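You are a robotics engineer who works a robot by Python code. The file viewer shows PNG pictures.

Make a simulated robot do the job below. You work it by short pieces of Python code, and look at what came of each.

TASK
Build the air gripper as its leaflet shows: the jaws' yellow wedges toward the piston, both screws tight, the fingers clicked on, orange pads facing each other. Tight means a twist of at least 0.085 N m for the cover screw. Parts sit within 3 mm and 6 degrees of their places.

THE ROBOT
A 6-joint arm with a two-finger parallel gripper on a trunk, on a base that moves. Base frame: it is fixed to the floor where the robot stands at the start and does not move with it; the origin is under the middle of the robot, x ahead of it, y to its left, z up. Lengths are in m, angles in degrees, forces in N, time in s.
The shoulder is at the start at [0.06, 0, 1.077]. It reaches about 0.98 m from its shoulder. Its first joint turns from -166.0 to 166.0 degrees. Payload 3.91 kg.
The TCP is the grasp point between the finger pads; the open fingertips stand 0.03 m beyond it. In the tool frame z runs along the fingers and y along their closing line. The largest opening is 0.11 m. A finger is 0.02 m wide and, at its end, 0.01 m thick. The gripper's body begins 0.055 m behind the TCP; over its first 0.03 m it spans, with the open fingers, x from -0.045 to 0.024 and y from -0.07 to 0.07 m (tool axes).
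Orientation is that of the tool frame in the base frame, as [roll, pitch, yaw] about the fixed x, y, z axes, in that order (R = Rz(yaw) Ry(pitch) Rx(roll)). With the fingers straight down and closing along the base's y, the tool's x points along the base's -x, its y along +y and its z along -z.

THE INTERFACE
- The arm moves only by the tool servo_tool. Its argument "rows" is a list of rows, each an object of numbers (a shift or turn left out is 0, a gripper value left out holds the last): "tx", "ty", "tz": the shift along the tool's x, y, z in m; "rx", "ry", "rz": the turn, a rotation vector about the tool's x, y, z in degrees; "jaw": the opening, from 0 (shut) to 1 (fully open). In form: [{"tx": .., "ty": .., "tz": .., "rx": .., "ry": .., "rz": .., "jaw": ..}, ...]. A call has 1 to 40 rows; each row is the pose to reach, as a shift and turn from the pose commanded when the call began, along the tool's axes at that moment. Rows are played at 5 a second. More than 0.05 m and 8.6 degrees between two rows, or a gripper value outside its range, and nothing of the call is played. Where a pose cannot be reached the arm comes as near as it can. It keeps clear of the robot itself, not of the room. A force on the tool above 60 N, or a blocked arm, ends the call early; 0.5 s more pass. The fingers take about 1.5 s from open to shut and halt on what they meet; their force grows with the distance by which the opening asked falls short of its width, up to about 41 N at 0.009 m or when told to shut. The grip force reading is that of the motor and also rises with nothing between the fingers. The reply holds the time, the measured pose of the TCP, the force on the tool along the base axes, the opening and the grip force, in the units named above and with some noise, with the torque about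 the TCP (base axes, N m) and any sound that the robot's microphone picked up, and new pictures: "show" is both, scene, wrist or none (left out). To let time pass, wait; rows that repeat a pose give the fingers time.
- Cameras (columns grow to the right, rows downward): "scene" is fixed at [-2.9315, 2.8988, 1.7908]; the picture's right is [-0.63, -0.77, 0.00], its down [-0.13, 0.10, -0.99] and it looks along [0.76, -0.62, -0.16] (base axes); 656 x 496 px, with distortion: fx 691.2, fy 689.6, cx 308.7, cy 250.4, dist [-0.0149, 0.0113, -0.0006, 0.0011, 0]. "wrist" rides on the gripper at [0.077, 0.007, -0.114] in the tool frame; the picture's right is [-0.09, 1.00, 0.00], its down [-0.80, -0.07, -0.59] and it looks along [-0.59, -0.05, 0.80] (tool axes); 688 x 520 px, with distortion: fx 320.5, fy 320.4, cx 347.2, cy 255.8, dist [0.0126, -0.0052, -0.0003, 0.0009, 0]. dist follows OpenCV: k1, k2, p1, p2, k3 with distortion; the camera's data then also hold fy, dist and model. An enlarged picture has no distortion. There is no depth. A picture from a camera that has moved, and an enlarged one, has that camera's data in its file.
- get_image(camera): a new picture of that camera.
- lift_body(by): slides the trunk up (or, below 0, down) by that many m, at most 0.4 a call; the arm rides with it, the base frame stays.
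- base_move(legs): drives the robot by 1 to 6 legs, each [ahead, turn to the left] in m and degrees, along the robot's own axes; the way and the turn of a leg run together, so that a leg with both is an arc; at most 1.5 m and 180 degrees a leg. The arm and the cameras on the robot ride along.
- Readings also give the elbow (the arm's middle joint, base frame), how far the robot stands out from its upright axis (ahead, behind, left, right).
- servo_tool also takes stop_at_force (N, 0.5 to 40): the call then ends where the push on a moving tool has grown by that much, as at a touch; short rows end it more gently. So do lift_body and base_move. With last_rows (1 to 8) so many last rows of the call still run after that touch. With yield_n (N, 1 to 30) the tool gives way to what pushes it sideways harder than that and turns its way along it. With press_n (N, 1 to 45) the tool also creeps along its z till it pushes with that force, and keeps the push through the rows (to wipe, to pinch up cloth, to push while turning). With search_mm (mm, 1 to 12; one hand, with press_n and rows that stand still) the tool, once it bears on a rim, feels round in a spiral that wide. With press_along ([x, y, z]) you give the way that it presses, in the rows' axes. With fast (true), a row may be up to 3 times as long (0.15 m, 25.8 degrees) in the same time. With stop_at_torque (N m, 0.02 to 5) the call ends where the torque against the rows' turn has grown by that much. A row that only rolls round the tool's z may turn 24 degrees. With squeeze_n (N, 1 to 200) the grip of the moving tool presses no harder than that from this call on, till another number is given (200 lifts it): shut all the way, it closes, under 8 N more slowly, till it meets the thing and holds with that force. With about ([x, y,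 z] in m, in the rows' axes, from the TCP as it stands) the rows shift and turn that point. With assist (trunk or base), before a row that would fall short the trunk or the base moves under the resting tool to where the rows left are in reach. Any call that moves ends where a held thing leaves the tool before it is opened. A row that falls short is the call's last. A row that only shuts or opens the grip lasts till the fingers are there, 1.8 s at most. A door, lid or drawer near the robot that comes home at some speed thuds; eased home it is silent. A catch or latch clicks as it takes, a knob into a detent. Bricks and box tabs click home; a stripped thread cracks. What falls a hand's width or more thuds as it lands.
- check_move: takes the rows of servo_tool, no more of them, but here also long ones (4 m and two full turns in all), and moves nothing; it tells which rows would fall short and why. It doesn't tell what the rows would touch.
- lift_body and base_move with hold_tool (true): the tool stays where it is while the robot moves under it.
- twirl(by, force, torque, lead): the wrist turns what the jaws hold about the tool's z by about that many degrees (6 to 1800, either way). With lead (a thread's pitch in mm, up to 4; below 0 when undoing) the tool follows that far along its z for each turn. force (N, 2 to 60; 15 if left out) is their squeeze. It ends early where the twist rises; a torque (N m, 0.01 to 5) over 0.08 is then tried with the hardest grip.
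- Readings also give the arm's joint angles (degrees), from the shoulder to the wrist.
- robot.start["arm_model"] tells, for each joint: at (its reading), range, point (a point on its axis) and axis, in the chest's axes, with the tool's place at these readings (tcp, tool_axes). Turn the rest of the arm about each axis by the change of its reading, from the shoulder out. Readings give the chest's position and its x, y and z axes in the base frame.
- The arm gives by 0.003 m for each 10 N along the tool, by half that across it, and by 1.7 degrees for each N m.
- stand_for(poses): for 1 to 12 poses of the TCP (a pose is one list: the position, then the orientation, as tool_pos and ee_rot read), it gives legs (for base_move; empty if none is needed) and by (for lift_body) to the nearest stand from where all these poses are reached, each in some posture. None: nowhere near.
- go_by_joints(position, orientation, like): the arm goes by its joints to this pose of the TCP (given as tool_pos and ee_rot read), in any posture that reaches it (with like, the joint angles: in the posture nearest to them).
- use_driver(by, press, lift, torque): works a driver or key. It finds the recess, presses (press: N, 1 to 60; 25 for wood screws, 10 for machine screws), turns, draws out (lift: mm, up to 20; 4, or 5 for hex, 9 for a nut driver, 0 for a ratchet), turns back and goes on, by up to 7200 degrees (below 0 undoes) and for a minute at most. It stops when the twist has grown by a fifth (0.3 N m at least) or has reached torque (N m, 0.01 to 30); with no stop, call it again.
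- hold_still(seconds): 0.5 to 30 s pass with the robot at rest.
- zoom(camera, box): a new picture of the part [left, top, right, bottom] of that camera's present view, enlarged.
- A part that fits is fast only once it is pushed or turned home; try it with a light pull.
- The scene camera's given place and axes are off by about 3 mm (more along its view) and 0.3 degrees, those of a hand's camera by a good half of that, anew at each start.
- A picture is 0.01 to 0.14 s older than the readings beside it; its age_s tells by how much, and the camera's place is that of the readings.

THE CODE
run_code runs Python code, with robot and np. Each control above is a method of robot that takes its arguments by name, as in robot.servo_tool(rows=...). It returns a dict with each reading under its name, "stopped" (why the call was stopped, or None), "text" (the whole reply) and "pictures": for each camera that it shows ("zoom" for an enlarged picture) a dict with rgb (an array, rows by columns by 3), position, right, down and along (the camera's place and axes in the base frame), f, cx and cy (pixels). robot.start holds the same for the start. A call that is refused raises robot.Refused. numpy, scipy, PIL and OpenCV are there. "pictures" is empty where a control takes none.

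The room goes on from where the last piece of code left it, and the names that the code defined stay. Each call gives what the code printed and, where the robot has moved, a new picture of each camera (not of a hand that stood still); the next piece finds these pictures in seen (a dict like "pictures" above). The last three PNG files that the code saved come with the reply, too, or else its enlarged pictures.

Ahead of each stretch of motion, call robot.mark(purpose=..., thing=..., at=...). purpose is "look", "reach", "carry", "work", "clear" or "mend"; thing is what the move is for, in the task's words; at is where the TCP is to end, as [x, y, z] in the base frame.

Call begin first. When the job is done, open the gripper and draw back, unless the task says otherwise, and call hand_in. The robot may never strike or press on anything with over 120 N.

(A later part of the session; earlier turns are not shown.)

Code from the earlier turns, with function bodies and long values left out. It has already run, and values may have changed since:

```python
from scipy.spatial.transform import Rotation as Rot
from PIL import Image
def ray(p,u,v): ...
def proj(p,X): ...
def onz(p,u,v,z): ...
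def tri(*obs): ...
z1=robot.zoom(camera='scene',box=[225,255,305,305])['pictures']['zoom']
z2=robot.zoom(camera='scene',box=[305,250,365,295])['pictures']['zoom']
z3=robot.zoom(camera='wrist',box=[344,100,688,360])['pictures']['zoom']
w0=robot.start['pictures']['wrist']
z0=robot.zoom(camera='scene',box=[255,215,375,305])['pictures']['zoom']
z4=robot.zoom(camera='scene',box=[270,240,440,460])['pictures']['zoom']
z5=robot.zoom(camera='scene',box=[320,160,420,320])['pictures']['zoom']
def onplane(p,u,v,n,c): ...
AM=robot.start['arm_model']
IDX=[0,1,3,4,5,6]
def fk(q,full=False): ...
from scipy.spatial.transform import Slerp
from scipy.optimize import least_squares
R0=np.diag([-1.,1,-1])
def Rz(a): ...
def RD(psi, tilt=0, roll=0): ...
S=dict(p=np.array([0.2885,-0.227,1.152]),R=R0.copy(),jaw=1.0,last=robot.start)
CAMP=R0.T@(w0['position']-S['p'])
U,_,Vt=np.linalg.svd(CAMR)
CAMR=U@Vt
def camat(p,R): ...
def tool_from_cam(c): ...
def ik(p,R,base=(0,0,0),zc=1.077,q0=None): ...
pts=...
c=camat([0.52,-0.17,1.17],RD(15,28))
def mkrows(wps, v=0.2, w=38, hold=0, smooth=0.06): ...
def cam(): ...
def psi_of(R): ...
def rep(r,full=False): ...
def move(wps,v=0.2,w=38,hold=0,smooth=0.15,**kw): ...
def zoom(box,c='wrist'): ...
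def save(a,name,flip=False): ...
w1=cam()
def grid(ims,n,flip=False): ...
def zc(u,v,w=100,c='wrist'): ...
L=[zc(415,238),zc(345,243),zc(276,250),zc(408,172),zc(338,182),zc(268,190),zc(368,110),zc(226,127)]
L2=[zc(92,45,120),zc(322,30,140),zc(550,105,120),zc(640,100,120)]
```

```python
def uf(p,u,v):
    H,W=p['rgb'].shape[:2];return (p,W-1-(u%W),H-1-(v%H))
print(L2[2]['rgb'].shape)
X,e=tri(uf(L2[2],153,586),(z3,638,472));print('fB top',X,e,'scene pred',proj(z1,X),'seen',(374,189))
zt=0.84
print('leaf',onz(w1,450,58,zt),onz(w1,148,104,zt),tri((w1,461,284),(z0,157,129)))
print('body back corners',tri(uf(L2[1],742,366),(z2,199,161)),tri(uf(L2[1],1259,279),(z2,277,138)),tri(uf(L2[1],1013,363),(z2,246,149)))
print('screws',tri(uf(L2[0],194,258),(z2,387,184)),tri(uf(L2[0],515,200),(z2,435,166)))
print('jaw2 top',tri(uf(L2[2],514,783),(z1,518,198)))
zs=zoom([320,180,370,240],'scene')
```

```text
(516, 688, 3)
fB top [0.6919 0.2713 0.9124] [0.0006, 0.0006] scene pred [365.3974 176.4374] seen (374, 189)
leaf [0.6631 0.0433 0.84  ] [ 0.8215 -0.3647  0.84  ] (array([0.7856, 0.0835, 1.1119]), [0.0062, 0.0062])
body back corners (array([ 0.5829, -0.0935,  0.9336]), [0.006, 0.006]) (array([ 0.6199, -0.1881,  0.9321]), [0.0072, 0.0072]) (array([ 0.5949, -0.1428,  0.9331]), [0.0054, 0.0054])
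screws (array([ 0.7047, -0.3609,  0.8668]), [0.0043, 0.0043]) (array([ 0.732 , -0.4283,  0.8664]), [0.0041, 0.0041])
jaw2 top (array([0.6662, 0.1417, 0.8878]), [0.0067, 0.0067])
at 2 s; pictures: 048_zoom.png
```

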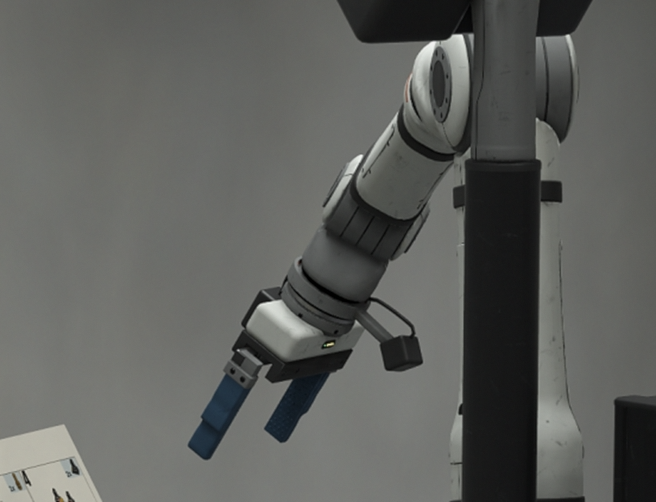

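```python
SOFF=np.array([0.00152,0.00222])
def sc(p):
    q=dict(p);q['cx']=p['cx']+SOFF[0]*p['f'];q['cy']=p['cy']+SOFF[1]*p['f'];return q
print('fB bottom',tri(uf(L2[2],208,792),(sc(z1),386,265)))
print('fA bottom',tri((sc(z2),189,378),(z3,430,163)))
print('leafBL',tri((w1,450,58),(sc(z0),260,346)),'TL',tri((w1,461,284),(sc(z0),157,129)))
print('body',tri(uf(L2[1],742,366),(sc(z2),199,161)),tri(uf(L2[1],1259,279),(sc(z2),277,138)),tri(uf(L2[1],1013,363),(sc(z2),246,149)))
print('key end',tri(uf(L2[3],946,679),(sc(z1),238,286)))
print('screws',tri(uf(L2[0],194,258),(sc(z2),387,184)),tri(uf(L2[0],515,200),(sc(z2),435,166)))
N=np.array([np.cos(np.radians(21.5)),np.sin(np.radians(21.5)),0]);Tt=np.array([-N[1],N[0],0])
for zt in (0.845,0.85):
  for n,(p,u,v) in dict(spring=(z1,414,194),piston=(z1,373,316),jaw1=(z1,577,299),jaw2=(z1,518,248),leafL=(z1,636,232),leafback=(z1,440,210),prop=(z1,500,190),propb=(z0,168,322)).items():
    X=onz(sc(p),u,v,zt);print(zt,n,X,round(X@N,3),round(X@Tt,3))
z6=zoom([265,262,300,288],'scene')
```

```text
fB bottom (array([0.683 , 0.2666, 0.8512]), [0.0002, 0.0002])
fA bottom (array([0.4206, 0.0534, 0.8491]), [0.0013, 0.0013])
leafBL (array([0.6524, 0.0341, 0.8554]), [0.0004, 0.0004]) TL (array([0.7911, 0.0867, 1.1163]), [0.0003, 0.0003])
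body (array([ 0.584 , -0.0915,  0.9409]), [0.0001, 0.0001]) (array([ 0.6193, -0.1846,  0.9404]), [0.0015, 0.0015]) (array([ 0.5953, -0.1402,  0.941 ]), [0.0004, 0.0004])
key end (array([0.6851, 0.4097, 0.8531]), [0.0002, 0.0002])
screws (array([ 0.6994, -0.3524,  0.8784]), [0.0007, 0.0007]) (array([ 0.724 , -0.4168,  0.8795]), [0.0006, 0.0006])
0.845 spring [0.931  0.0554 0.845 ] 0.887 -0.29
0.845 piston [0.5574 0.371  0.845 ] 0.655 0.141
0.845 jaw1 [0.5061 0.2098 0.845 ] 0.548 0.01
0.845 jaw2 [0.6924 0.1255 0.845 ] 0.69 -0.137
0.845 leafL [0.6823 0.0094 0.845 ] 0.638 -0.241
0.845 leafback [0.8605 0.0801 0.845 ] 0.83 -0.241
0.845 prop [ 0.8983 -0.0128  0.845 ] 0.831 -0.341
0.845 propb [ 0.8874 -0.0019  0.845 ] 0.825 -0.327
0.85 spring [0.9106 0.0705 0.85  ] 0.873 -0.268
0.85 piston [0.5389 0.3843 0.85  ] 0.642 0.16
0.85 jaw1 [0.4879 0.2241 0.85  ] 0.536 0.03
0.85 jaw2 [0.6733 0.1401 0.85  ] 0.678 -0.116
0.85 leafL [0.6632 0.0246 0.85  ] 0.626 -0.22
0.85 leafback [0.8405 0.095  0.85  ] 0.817 -0.22
0.85 prop [0.878  0.0026 0.85  ] 0.818 -0.319
0.85 propb [0.8672 0.0134 0.85  ] 0.812 -0.305
at 2 s; pictures: 049_zoom.png
```

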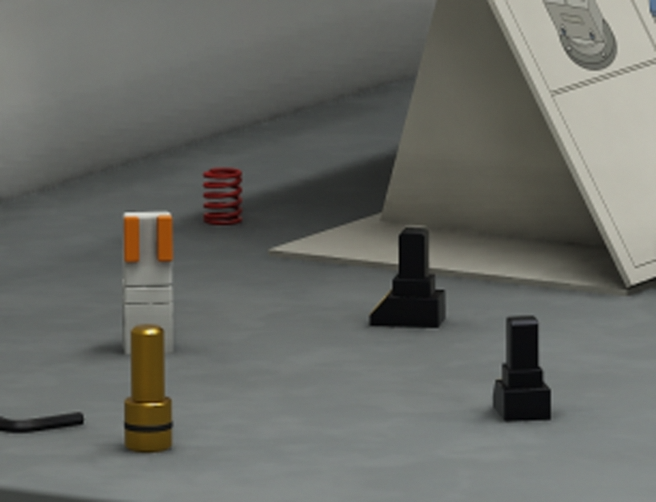

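```python
TL=np.array([0.791,0.0867,1.117]);edge=np.array([TL-Tt*s for s in np.linspace(0,0.43,87)])
def segd(P,a,b):
    t=np.clip((P-a)@(b-a)/((b-a)@(b-a)),0,1);return np.linalg.norm(P-a-t[:,None]*(b-a),axis=1).min()
for bx in (0.18,0.22,0.25,0.28):
    q,e=ik([0.91,0.07,0.888],RD(-55),base=(bx,0,0),zc=1.183)
    P,R,pt=fk(q,True);pt=[x+[bx,0,1.183] for x in pt]
    print(bx,q,e,'forearm axis dist',segd(edge,pt[4],pt[5]).round(3),ik([0.91,0.07,1.17],RD(-55),base=(bx,0,0),zc=1.183))
for bx,zc_ in ((0.06,1.183),(0.06,1.077),(0.08,1.183)):
  print(bx,zc_)
  for n,p in dict(body=[.578,-.147,.97],bodyhi=[.578,-.147,1.08],fA=[.42,.053,.9],fAhi=[.42,.053,.98],fB=[.69,.27,.9],scr=[.724,-.417,.9],scrhi=[.724,-.417,1.0],piston=[.54,.384,.9]).items():
    print('  ',n,ik(p,RD(20),base=(bx,0,0),zc=zc_))
# bench legs as seen by the scene camera
print(onz(sc(z4),210,424,0),onz(sc(z4),183,444,0),onz(sc(z4),45,385,0))
for uv in [(213,431),(300,457),(213,402),(300,425)]: print(onplane(sc(z5),*uv,[0,1,0],0.2))
print([onz(sc(z5),*uv,0.917) for uv in[(283,372),(222,386),(214,392),(355,404),(312,401),(320,379)]])
```

```text
0.18 [-6.  64.9  0.  68.4  0.  46.8 61. ] 0.0 forearm axis dist 0.055 (array([-6. , 44.6,  0. , 61.5,  0. , 73.9, 61. ]), 0.0)
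0.22 [-6.3 60.   0.  79.6  0.  40.4 61.3] 0.0 forearm axis dist 0.066 (array([-6.3, 37.9,  0. , 73.5,  0. , 68.5, 61.3]), 0.0)
0.25 [-6.7 56.9  0.  87.  -0.  36.  61.7] 0.0 forearm axis dist 0.072 (array([-6.7, 33.5,  0. , 81.3, -0. , 65.2, 61.7]), 0.0)
0.28 [-7.  54.1  0.  93.9 -0.  32.  62. ] 0.0 forearm axis dist 0.077 (array([-7. , 29.3,  0. , 88.3,  0. , 62.3, 62. ]), 0.0)
0.06 1.183
   body (array([ 17.8,  36.8,   0. , 114.4,  -0. ,  28.8, -37.8]), 0.0)
   bodyhi (array([ 17.8,  24.7,   0. , 112.4,   0. ,  42.8, -37.8]), 0.0)
   fA (array([-10. ,  37.9,   0. , 143.5,  -0. ,  -1.3, -10. ]), 0.0)
   fAhi (array([-10. ,  22.5,   0. , 145.1,  -0. ,  12.4, -10. ]), 0.0)
   fB (array([-25.3,  58.4,   0. ,  80.8,  -0. ,  40.8,   5.3]), 0.0)
   scr (array([ 34.6,  73.9,   0. ,  46.1,   0. ,  59.9, -54.6]), 0.0)
   scrhi (array([ 34.6,  65.3,   0. ,  48. ,  -0. ,  66.8, -54.6]), 0.0)
   piston (array([-42.4,  52.3,   0. ,  95.4,  -0. ,  32.2,  22.4]), 0.0)
0.06 1.077
   body (array([ 17.8,  25.1,   0. , 112.6,  -0. ,  42.3, -37.8]), 0.0)
   bodyhi (array([ 17.8,  16.2,   0. , 106.1,   0. ,  57.7, -37.8]), 0.0)
   fA (array([-10. ,  17.7,   0. , 144.9,   0. ,  17.4, -10. ]), 0.0)
   fAhi (array([-10. ,   4.5,   0. , 142. ,  -0. ,  33.4, -10. ]), 0.0)
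   fB (array([-25.3,  48.3,   0. ,  81.9,  -0. ,  49.8,   5.3]), 0.0)
   scr (array([ 34.6,  64.8,   0. ,  47.9,   0. ,  67.3, -54.6]), 0.0)
   scrhi (array([ 34.6,  59.7,   0. ,  42.6,   0. ,  77.8, -54.6]), 0.0)
   piston (array([-42.4,  41.2,   0. ,  96.5,   0. ,  42.3,  22.4]), 0.0)
0.08 1.183
   body (array([ 18.6,  35.2,   0. , 118. ,   0. ,  26.8, -38.5]), 0.0)
   bodyhi (array([ 18.6,  22.7,   0. , 116. ,  -0. ,  41.4, -38.5]), 0.0)
   fA (array([-10.7,  37.6,   0. , 146.5,   0. ,  -4.2,  -9.3]), 0.0)
   fAhi (array([-10.7,  21.8,   0. , 147. ,  -0. ,  11.9,  -9.3]), 6.21)
   fB (array([-26.1,  56.5,   0. ,  85.4,  -0. ,  38.2,   6.1]), 0.0)
   scr (array([ 35.5,  70.6,   0. ,  53.5,  -0. ,  56. , -55.5]), 0.0)
   scrhi (array([ 35.5,  61.8,   0. ,  55. ,  -0. ,  63.1, -55.5]), 0.0)
   piston (array([-43.8,  51.1,   0. ,  98.6,  -0. ,  30.4,  23.8]), 0.0)
[0.2682 0.3385 0.    ] [ 0.2127  0.4757 -0.    ] [0.7912 0.5404 0.    ]
[0.1464 0.2    0.8316]
[-0.0985  0.2     0.8267]
[0.1468 0.2    0.8891]
[-0.0975  0.2     0.8873]
[array([ 0.1728, -0.0086,  0.917 ]), array([0.149 , 0.1751, 0.917 ]), array([0.1173, 0.2235, 0.917 ]), array([-0.1294,  0.0896,  0.917 ]), array([-0.0597,  0.1337,  0.917 ]), array([ 0.0765, -0.0184,  0.917 ])]
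at 2 s; pictures: none, as the robot has not moved
```

```python
robot.mark(purpose='reach',thing='spring',at=[0.91,0.07,0.889])
r=robot.lift_body(by=0.105);S['p']=S['p']+[0,0,0.105];rep(r,True)
w2=cam()
zs=zoom([300,240,400,315],'scene')
save(grid([zc(230,185,110),zc(270,190,200)],2,True),'a.png');save(zs,'b.png')
```

```text
time_s: 4.1
tool_pos: [0.5186, -0.1492, 1.2832]
ee_rot: [180.0, 32.8, -162.1]
wrist_force: [0.0, -0.1, -0.4]
wrist_torque: [0.02, -0.02, -0.01]
opening: 0.11
finger_force: 0.1
joint angles: [27.5, 1.6, 0.0, 113.8, 32.9, 45.2, -65.0]
elbow: [0.1045, -0.0239, 1.5794]
trunk travel left (down, up): [-0.607, 0.003]
robot x, y, heading: [-0.0023, 0.003, -0.2]
stands out: [0.563, 0.26, 0.263, 0.263]
chest position: [-0.0002, -0.0001, 1.1836]
chest axes: [[1.0, 0.0, -0.0001], [0.0, 1.0, -0.0001], [0.0001, 0.0001, 1.0]]
   cmd [ 0.52  -0.15   1.285] cam-derived [ 0.5197 -0.1495  1.2841] rot err [-0.1   0.16 -0.08]
at 4 s; pictures: scene, wrist, a.png, b.png
```

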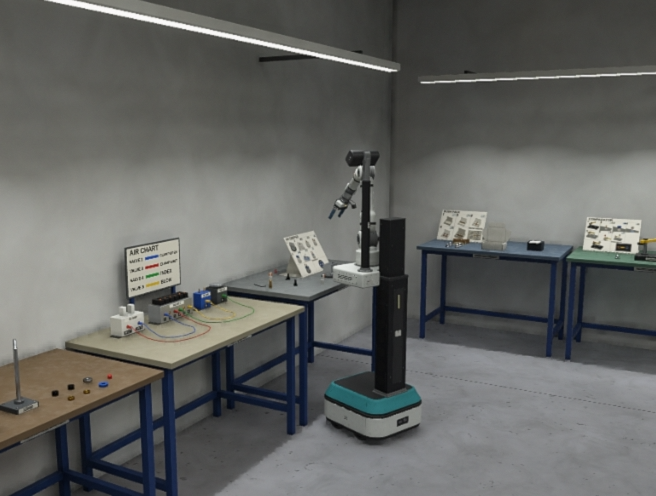

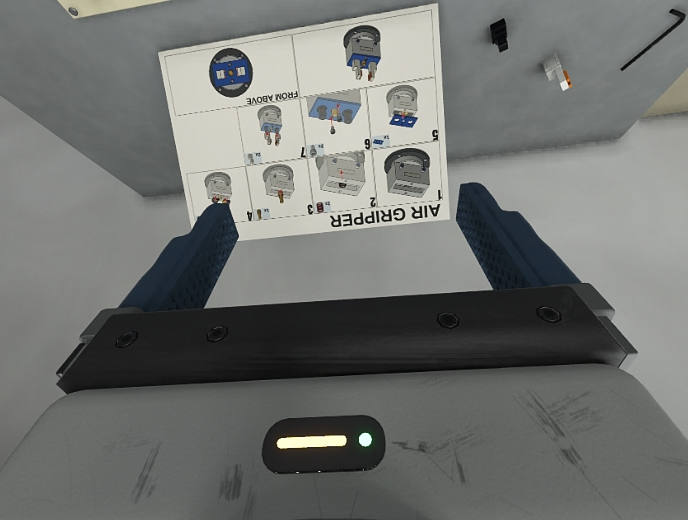

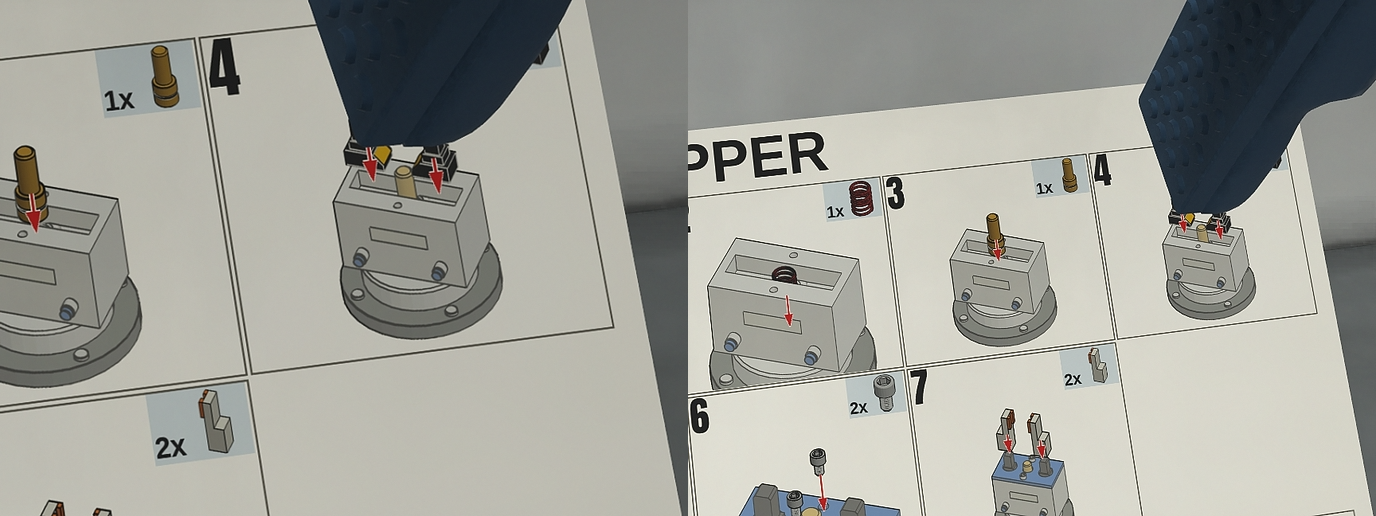

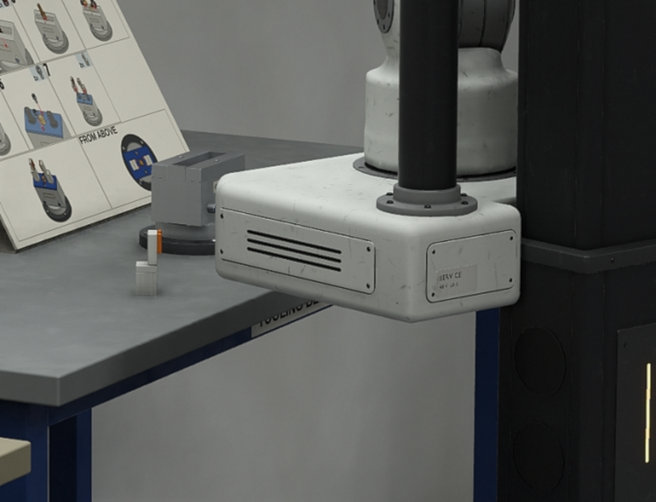

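```python
print('leaf',tri((w1,461,284),(w2,449,219)),tri((w1,450,58),(w2,438,4)))
r=robot.base_move(legs=[[0.22,0]]);S['p']=S['p']+[0.22,0,0];rep(r,True)
def fkpose(r):
    P,R=fk(r['joint angles']);A=np.array(r['chest axes']).T
    return np.array(r['chest position'])+A@P,A@R
print(fkpose(r))
```

```text
leaf (array([0.7885, 0.0845, 1.1175]), [0.0003, 0.0003]) (array([0.6465, 0.0286, 0.8652]), [0.0003, 0.0003])
time_s: 6.6
tool_pos: [0.7379, -0.1507, 1.284]
ee_rot: [180.0, 32.8, -162.1]
wrist_force: [0.4, -0.4, 1.0]
wrist_torque: [-0.01, 0.0, 0.03]
opening: 0.11
finger_force: 0.1
joint angles: [27.5, 1.6, 0.0, 113.8, 32.9, 45.2, -65.0]
elbow: [0.3206, -0.0217, 1.5798]
trunk travel left (down, up): [-0.608, 0.002]
robot x, y, heading: [0.2186, -0.0015, -0.2]
stands out: [0.562, 0.26, 0.263, 0.263]
chest position: [0.2181, -0.0005, 1.1823]
chest axes: [[1.0, -0.0003, 0.0002], [0.0003, 1.0, 0.0], [-0.0002, 0.0, 1.0]]
   cmd [ 0.74  -0.15   1.285] cam-derived [ 0.7377 -0.15    1.2838] rot err [-0.06  0.15 -0.08]
(array([ 0.7381, -0.1511,  1.2845]), array([[-0.7994, -0.3077,  0.516 ],
       [-0.2592,  0.9515,  0.1659],
       [-0.542 , -0.0011, -0.8404]]))
at 7 s; pictures: scene, wrist
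```

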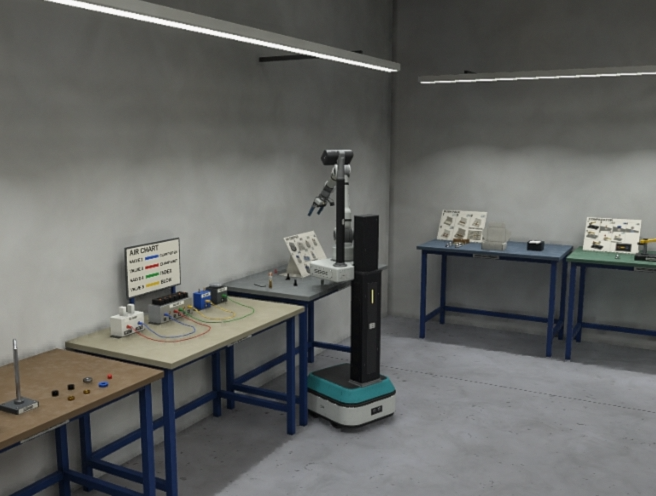

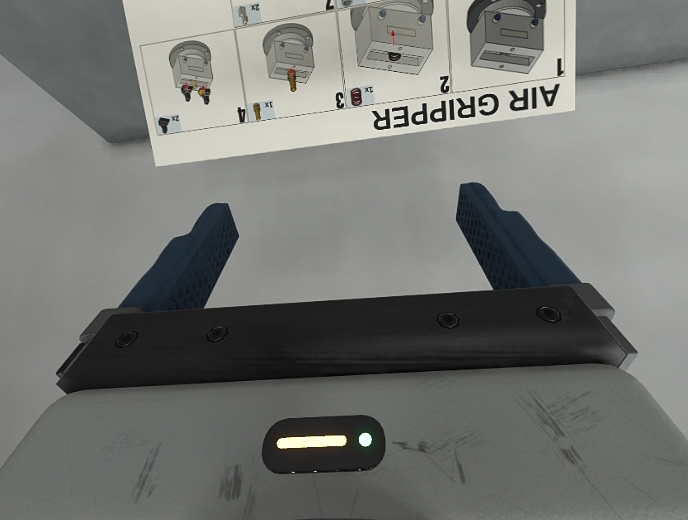

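```python
S['p']=np.array([0.738,-0.1503,1.2845])
F1=[zc(225,222,70),zc(470,203,70)]
st4=zc(195,82,130)
r=move([([0.912,0.072,1.16],RD(-60),0.4)])
w3=cam()
u,v=proj(w3,[0.91,0.07,0.86]);sp1=zc(u,v,90)
save(grid([F1[0],F1[1],st4['rgb'][::-1,::-1],sp1],2),'a.png')
save(zoom([250,170,370,290],'scene'),'b.png')
```

```text
t 9.8 stopped None pos [0.9134, 0.0711, 1.1594] F [0.3, -0.2, -0.3] T [0.01, 0.02, -0.03] open 0.0451 ff 0.0 q [-6.5, 39.2, 0.0, 72.8, -0.2, 68.4, 66.8]
   {"joints allow a turn about the tool's z of": [100.0, -240.0]}
   cmd [0.912 0.072 1.16 ] cam-derived [0.9139 0.073  1.1606] rot err [-0.25  0.33 -0.14]
at 10 s; pictures: scene, wrist, a.png, b.png
```

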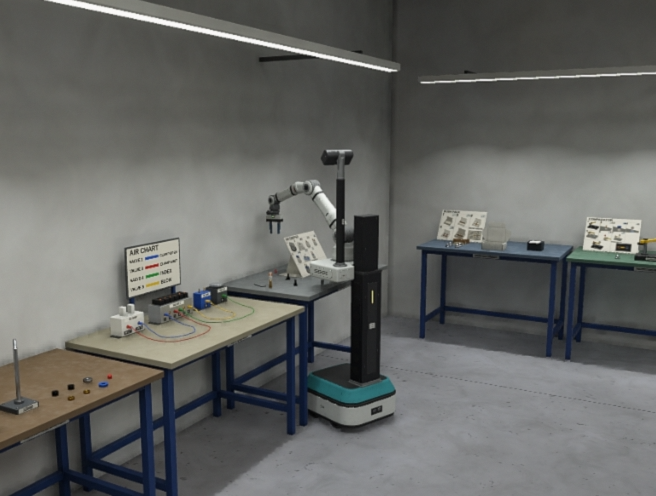

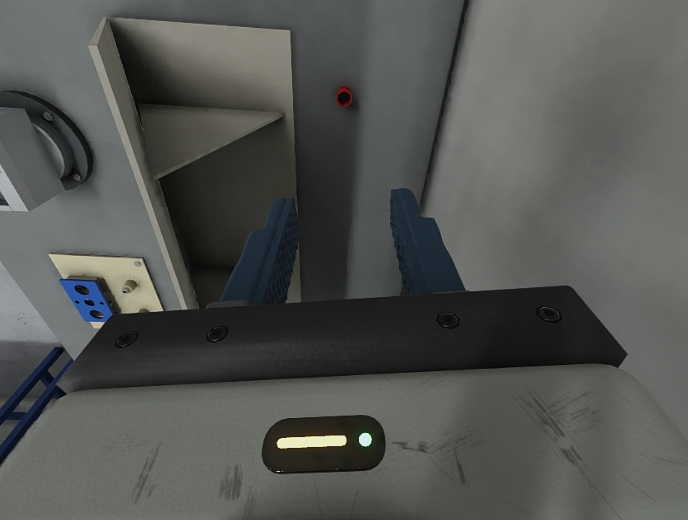

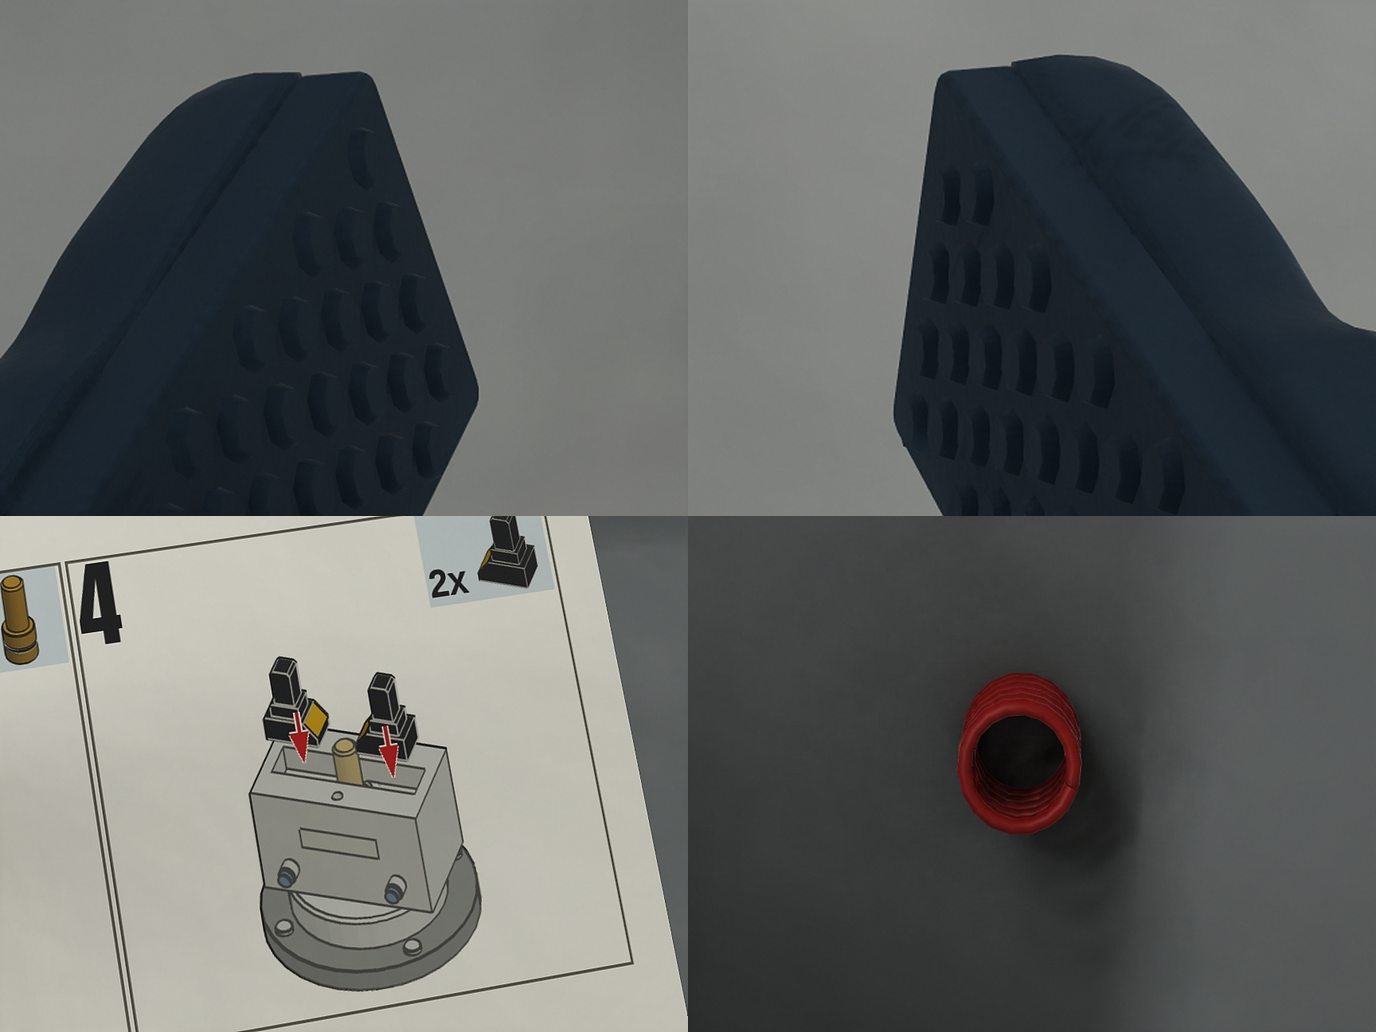

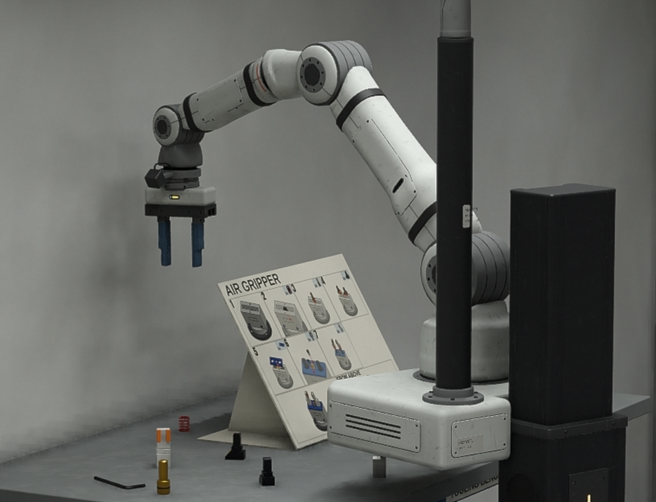

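```python
def intool(p):
    c=dict(p);c.update(position=CAMP,right=CAMR[:,0],down=CAMR[:,1],along=CAMR[:,2]);return c
def atpose(p,P,R):
    c=dict(p);M=R@CAMR;c.update(position=np.array(P)+R@CAMP,right=M[:,0],down=M[:,1],along=M[:,2]);return c
print(CAMP,CAMR.T)
for p,uvs,y in ((F1[0],[(372,70),(481,397)],-.055),(F1[1],[(937-688,72),(892-688,420)],.055)):
    for uv in uvs: print(onplane(intool(p),*uv,[0,1,0],y),onplane(intool(p),*uv,[0,0,1],.03))
print(fkpose(r))
for c in (sp1,atpose(sp1,S['p'],S['R']),atpose(sp1,*fkpose(r))):
    print('spring top',onz(c,1019-688,766-516,0.869),'dia',np.linalg.norm(onz(c,958-688,766-516,0.869)-onz(c,1082-688,766-516,0.869)),tri((c,1019-688,766-516),(sc(z6),222,174)))
print('wall',onz(w3,468,0,.85)@N,onz(w3,424,200,.85)@N,'leaf top back corner',onz(w3,90,46,1.115)@N)
```

```text
[ 0.0761  0.0061 -0.1138] [[-0.0887  0.9961  0.0009]
 [-0.8008 -0.0707 -0.5947]
 [-0.5923 -0.0534  0.8039]]
[ 0.0128 -0.055   0.0199] [ 0.008  -0.0596  0.03  ]
[-0.0055 -0.055   0.0195] [-0.0119 -0.0598  0.03  ]
[0.0066 0.055  0.0329] [0.0079 0.054  0.03  ]
[-0.0136  0.055   0.033 ] [-0.0117  0.054   0.03  ]
(array([0.9125, 0.0707, 1.1598]), array([[-0.4962,  0.8682, -0.0069],
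       [ 0.8682,  0.4962, -0.004 ],
       [-0.0001, -0.008 , -1.    ]]))
spring top [0.9072 0.0717 0.869 ] dia 0.018741060742717537 (array([0.9071, 0.0729, 0.8738]), [0.0004, 0.0004])
spring top [0.9069 0.0721 0.869 ] dia 0.01870993854290858 (array([0.9067, 0.0732, 0.8739]), [0.0004, 0.0004])
spring top [0.9053 0.0696 0.869 ] dia 0.01870532369089706 (array([0.906, 0.072, 0.874]), [0.0018, 0.0018])
wall 0.9924748590956305 0.9931567306378596 leaf top back corner 0.7649433734375366
at 10 s; pictures: none, as the robot has not moved
```

```python
CAMP0,CAMR0=CAMP.copy(),CAMR.copy()
def tool_from_cam(c):
    M=np.array([c['right'],c['down'],c['along']]).T;U,_,Vt=np.linalg.svd(M);R=U@Vt@CAMR0.T
    return np.array(c['position'])-R@np.array([0.077,0.007,-0.114]),R
CAMP=np.array([0.0775,0.0087,-0.113])
LOG=[]
def snap(tag):
    r=S['last'];c=cam();d=dict(tag=tag,cmd=(S['p'].copy(),S['R'].copy()),fk=fkpose(r),camd=tool_from_cam(c),read=(np.array(r['tool_pos']),Rot.from_euler('xyz',r['ee_rot'],degrees=True).as_matrix()),img=c,r=r)
    LOG.append(d)
    for k in('fk','camd','read'):
        print('   ',k,((d[k][0]-S['p'])*1000).round(1),np.degrees(Rot.from_matrix(d[k][1]@S['R'].T).as_rotvec()).round(2))
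    return d
v3=snap('spring high')
r=move([([0.9085,0.073,0.945],RD(-60),0.35)],v=0.15)
v4=snap('spring low')
u,v=proj(v4['img'],[0.907,0.072,0.865]);sp2=zc(u,v,110)
save(sp2,'a.png');save(zoom([255,205,335,290],'scene'),'b.png')
```

```text
fk [ 0.5 -1.3 -0.2] [-0.23  0.4  -0.25]
    camd [ 1.6 -0.3  0.4] [-0.25  0.33 -0.14]
    read [ 1.4 -0.9 -0.6] [-0.25  0.43 -0.2 ]
t 12.3 stopped None pos [0.9098, 0.0728, 0.9432] F [0.0, -0.3, -0.1] T [-0.01, 0.02, -0.01] open 0.0389 ff 0.0 q [-6.5, 54.4, 0.0, 80.8, 0.2, 45.0, 66.4]
   {"joints allow a turn about the tool's z of": [100.0, -240.0]}
   cmd [0.9085 0.073  0.945 ] cam-derived [0.9104 0.0722 0.944 ] rot err [ 0.19  0.   -0.06]
    fk [-0.1 -1.6 -1.5] [ 0.12  0.24 -0.07]
    camd [ 1.9 -0.8 -1. ] [ 0.19  0.   -0.06]
    read [ 1.3 -0.2 -1.8] [ 0.12  0.19 -0.1 ]
at 12 s; pictures: scene, wrist, a.png, b.png
```

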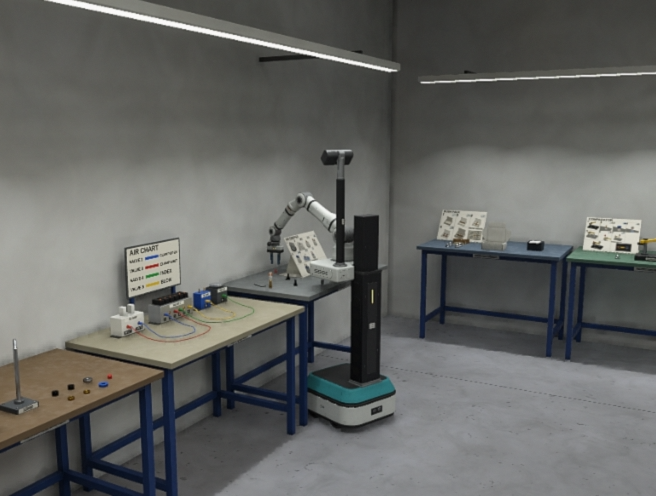

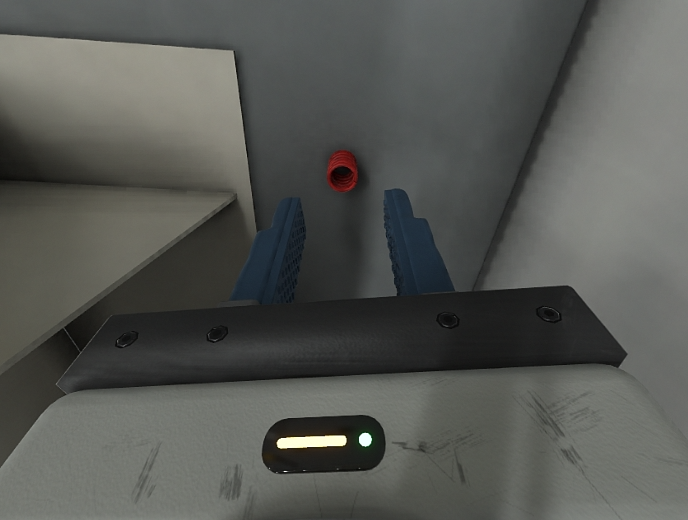

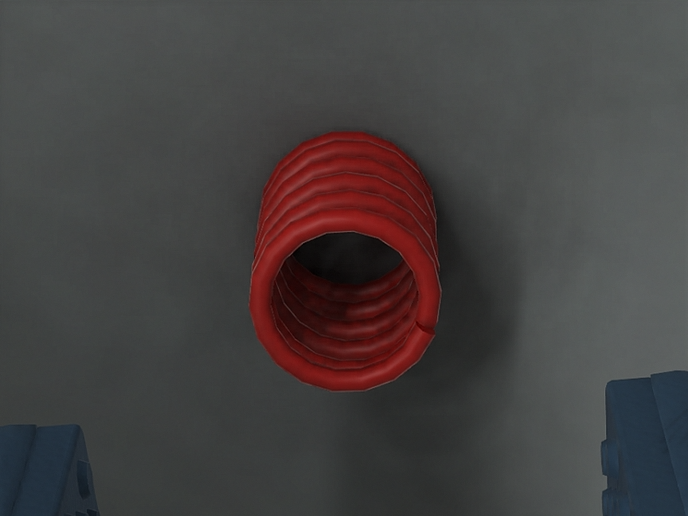

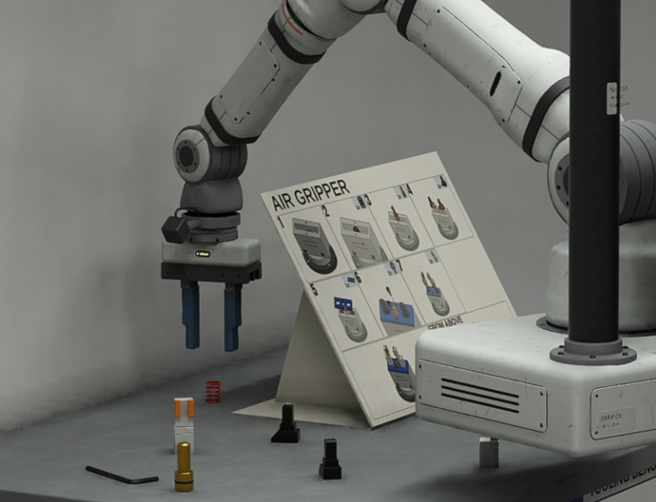

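```python
def best(d):
    P=(d['fk'][0]+d['camd'][0]+d['read'][0])/3
    R=Rot.from_matrix([d['fk'][1],d['fk'][1],d['camd'][1],d['read'][1]]).mean().as_matrix()
    return P,R
def circ(c,uvs,z):
    X=np.array([onz(c,u,v,z)[:2] for u,v in uvs]);m=X.mean(0);Y=X-m
    s=np.linalg.lstsq(np.c_[2*Y,np.ones(len(Y))],(Y**2).sum(1),rcond=None)[0]
    return np.r_[m+s[:2],z],round(2*np.sqrt(s[2]+s[:2]@s[:2]),4)
for pose in (v4['cmd'],best(v4)):
    c=atpose(sp2,*pose)
    print(circ(c,[(250,300),(441,297),(345,392),(345,210)],0.8728))
print(tri((atpose(sp2,*best(v4)),345,301),(atpose(sp1,*best(v3)),1019-688,766-516)))
for uv in((80,424),(606,380)): print(onplane(intool(sp2),*uv,[0,0,1],.03))
z7=zoom([268,248,300,278],'scene')
print(z7['f'],proj(sc(z7),best(v4)[0]-[0,0,.03]),proj(sc(z7),[0.909,0.074,0.85]))
```

```text
(array([0.9073, 0.0725, 0.8728]), np.float64(0.0187))
(array([0.9079, 0.0723, 0.8728]), np.float64(0.0186))
(array([0.9071, 0.0741, 0.8767]), [0.0, 0.0])
[ 0.0097 -0.0208  0.03  ]
[0.0098 0.0205 0.03  ]
10402.0 [197.1966 269.4528] [195.7419 404.1057]
at 12 s; pictures: 078_zoom.png
```

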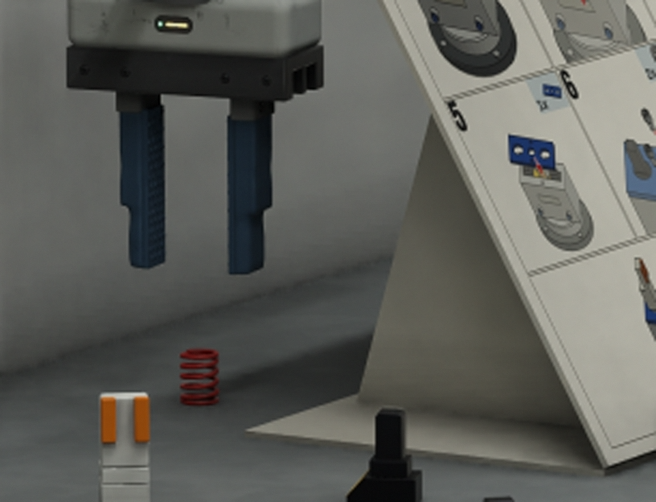

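```python
def grip(j,sq=None,n=1):
    kw={} if sq is None else dict(squeeze_n=sq)
    r=robot.servo_tool(rows=[{'jaw':float(j)}]*n,**kw);S['jaw']=j;rep(r);return r
r=move([([0.907,0.073,0.896],RD(-60),0.3)],v=0.08)
r=grip(0,10,2)
v5=snap('spring gripped');sp3=zc(345,200,130)
save(sp3,'a.png');save(zoom([255,205,335,290],'scene'),'b.png')
```

```text
t 14.0 stopped None pos [0.907, 0.0715, 0.8957] F [-0.6, -0.3, -0.8] T [0.0, -0.04, 0.04] open 0.0329 ff 0.0 q [-6.5, 59.1, 0.0, 80.1, 0.2, 41.0, 66.4]
   {"joints allow a turn about the tool's z of": [100.0, -240.0]}
   cmd [0.907 0.073 0.896] cam-derived [0.9083 0.071  0.896 ] rot err [0.12 0.14 0.04]
t 16.0 stopped None pos [0.9074, 0.0733, 0.8955] F [-0.3, 0.6, 1.2] T [0.02, -0.03, 0.01] open 0.0178 ff 9.8 q [-6.6, 59.0, 0.0, 80.0, 0.2, 41.2, 66.4]
   {'mean force': [-0.12, 0.11, -0.14], "joints allow a turn about the tool's z of": [100.0, -240.0]}
   cmd [0.907 0.073 0.896] cam-derived [0.9068 0.073  0.8986] rot err [ 0.08  0.24 -0.1 ]
    fk [ 0.1 -0.6  0.4] [0.11 0.24 0.02]
    camd [-0.2  0.   2.6] [ 0.08  0.24 -0.1 ]
    read [ 0.4  0.3 -0.5] [ 0.07  0.27 -0.1 ]
at 16 s; pictures: scene, wrist, a.png, b.png
```

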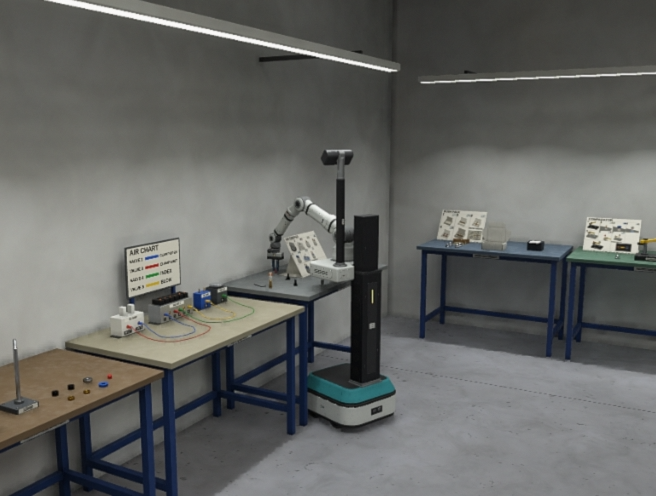

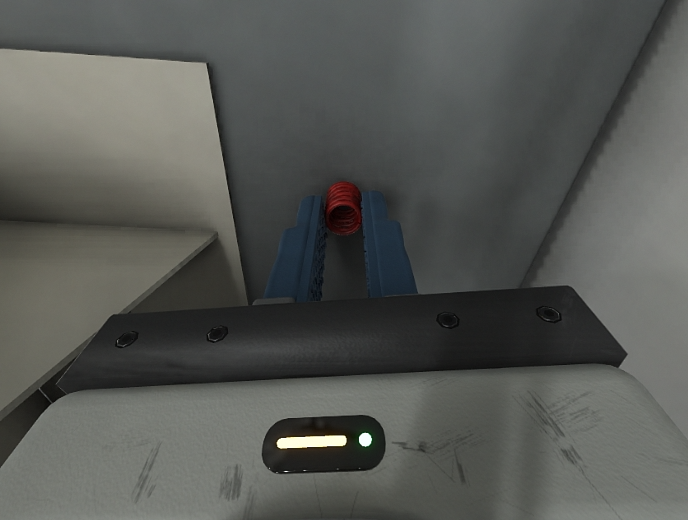

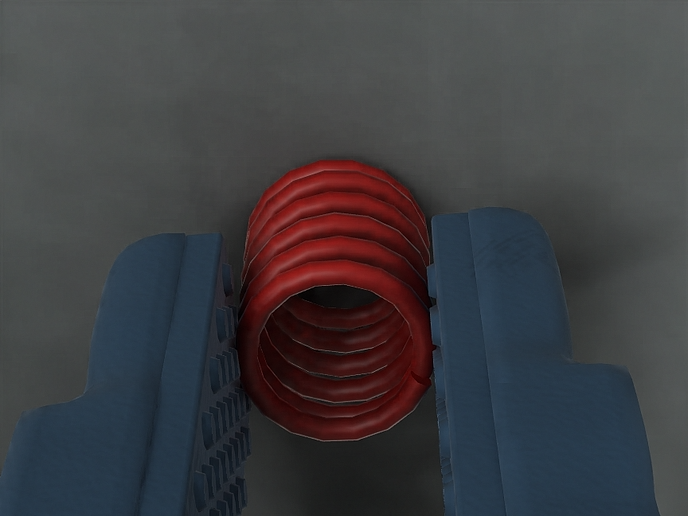

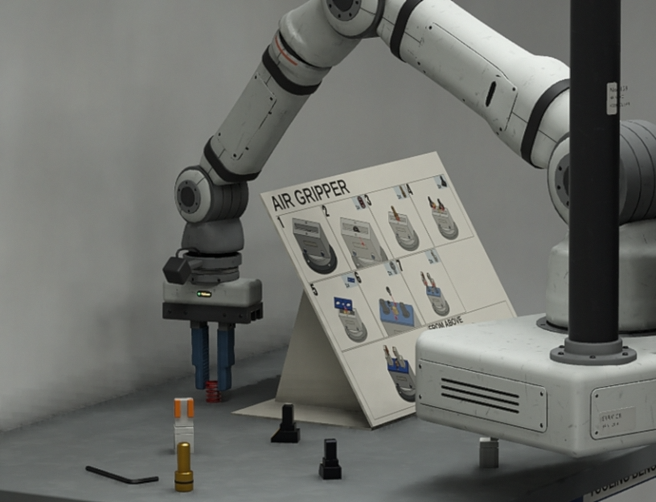

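```python
print('spring in tool',circ(intool(sp3),[(238,352),(434,348),(336,441),(336,261)],0.023))
robot.mark(purpose='carry',thing='spring',at=[0.578,-0.147,0.962])
r=move([([0.907,0.073,0.93],RD(-60),None,0.12),([0.907,0.073,1.14],RD(-60)),([0.895,0.058,1.205],RD(-50)),([0.746,-0.147,1.205],RD(21))],v=0.22)
v6=snap('carry')
```

```text
spring in tool (array([-0.    , -0.0001,  0.023 ]), np.float64(0.0186))
t 20.5 stopped None pos [0.7451, -0.1466, 1.2051] F [0.9, -0.3, -0.1] T [-0.01, 0.0, 0.01] open 0.0178 ff 9.8 q [17.3, 16.3, 0.0, 102.6, -0.4, 61.4, -38.1]
   {"joints allow a turn about the tool's z of": [210.0, -130.0]}
   cmd [ 0.746 -0.147  1.205] cam-derived [ 0.746  -0.1476  1.2061] rot err [-0.24  0.37 -0.06]
    fk [-0.5 -0.6 -0.1] [-0.24  0.41 -0.03]
    camd [-0.  -0.6  1.1] [-0.24  0.37 -0.06]
    read [-0.9  0.4  0.1] [-0.2   0.24  0.  ]
at 20 s; pictures: scene, wrist
```

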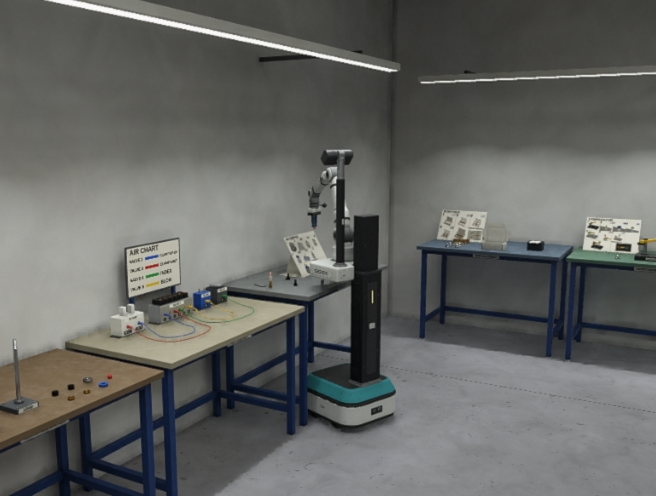

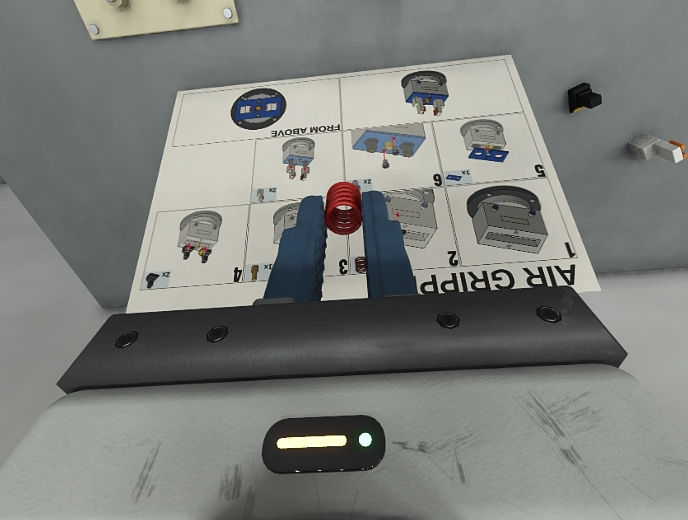

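```python
above=zc(258,108,80);save(above,'c.png',True)
r=robot.base_move(legs=[[-0.168,0]]);S['p']=S['p']+[-0.168,0,0];rep(r);print(r['chest position'],r['chest axes'])
v7=snap('back')
zz7={k:zc(*proj(v7['img'],p),w) for k,p,w in (('body',[.578,-.147,.94],130),('cover',[.63,-.39,.88],130),('fA',[.42,.053,.88],90),('jaw2',[.67,.14,.87],90))}
r=robot.lift_body(by=-0.065);S['p']=S['p']+[0,0,-0.065];rep(r);print(r['chest position'],r['chest axes'])
v8=snap('lowered')
zz8={k:zc(*proj(v8['img'],p),w) for k,p,w in (('body',[.578,-.147,.94],150),('cover',[.63,-.39,.88],150),('jaw2',[.67,.14,.87],90))}
save(grid([zz7['body'],zz8['body'],zz7['cover'],zz8['cover']],2),'a.png')
```

```text
t 22.1 stopped None pos [0.5793, -0.1479, 1.2045] F [0.0, 0.6, -1.1] T [-0.02, 0.03, 0.02] open 0.0178 ff 9.6 q [17.5, 16.2, 0.0, 102.7, 0.1, 61.2, -38.4]
   cmd [ 0.578 -0.147  1.205] cam-derived [ 0.5812 -0.1481  1.206 ] rot err [ 0.12  0.14 -0.09]
[0.0528, 0.0002, 1.1836] [[1.0, -0.0003, -0.0009], [0.0003, 1.0, 0.0], [0.0009, 0.0, 1.0]]
    fk [1.9 0.1 1.1] [ 0.12  0.13 -0.16]
    camd [ 3.2 -1.1  1. ] [ 0.12  0.14 -0.09]
    read [ 1.3 -0.9 -0.5] [ 0.06  0.13 -0.1 ]
t 23.5 stopped None pos [0.5805, -0.1468, 1.1412] F [-0.2, -0.4, -0.4] T [0.04, 0.04, -0.01] open 0.0178 ff 10.0 q [17.4, 16.2, 0.0, 102.5, 0.1, 61.4, -38.4]
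   cmd [ 0.578 -0.147  1.14 ] cam-derived [ 0.5798 -0.1479  1.1412] rot err [ 0.01 -0.01 -0.15]
[0.052, -0.0002, 1.1169] [[1.0, -0.0003, -0.0001], [0.0003, 1.0, 0.0], [0.0001, 0.0, 1.0]]
    fk [1.9 0.3 1. ] [ 0.12  0.08 -0.06]
    camd [ 1.8 -0.9  1.2] [ 0.01 -0.01 -0.15]
    read [2.5 0.2 1.2] [ 0.09  0.04 -0.1 ]
at 23 s; pictures: scene, wrist, c.png, a.png
```

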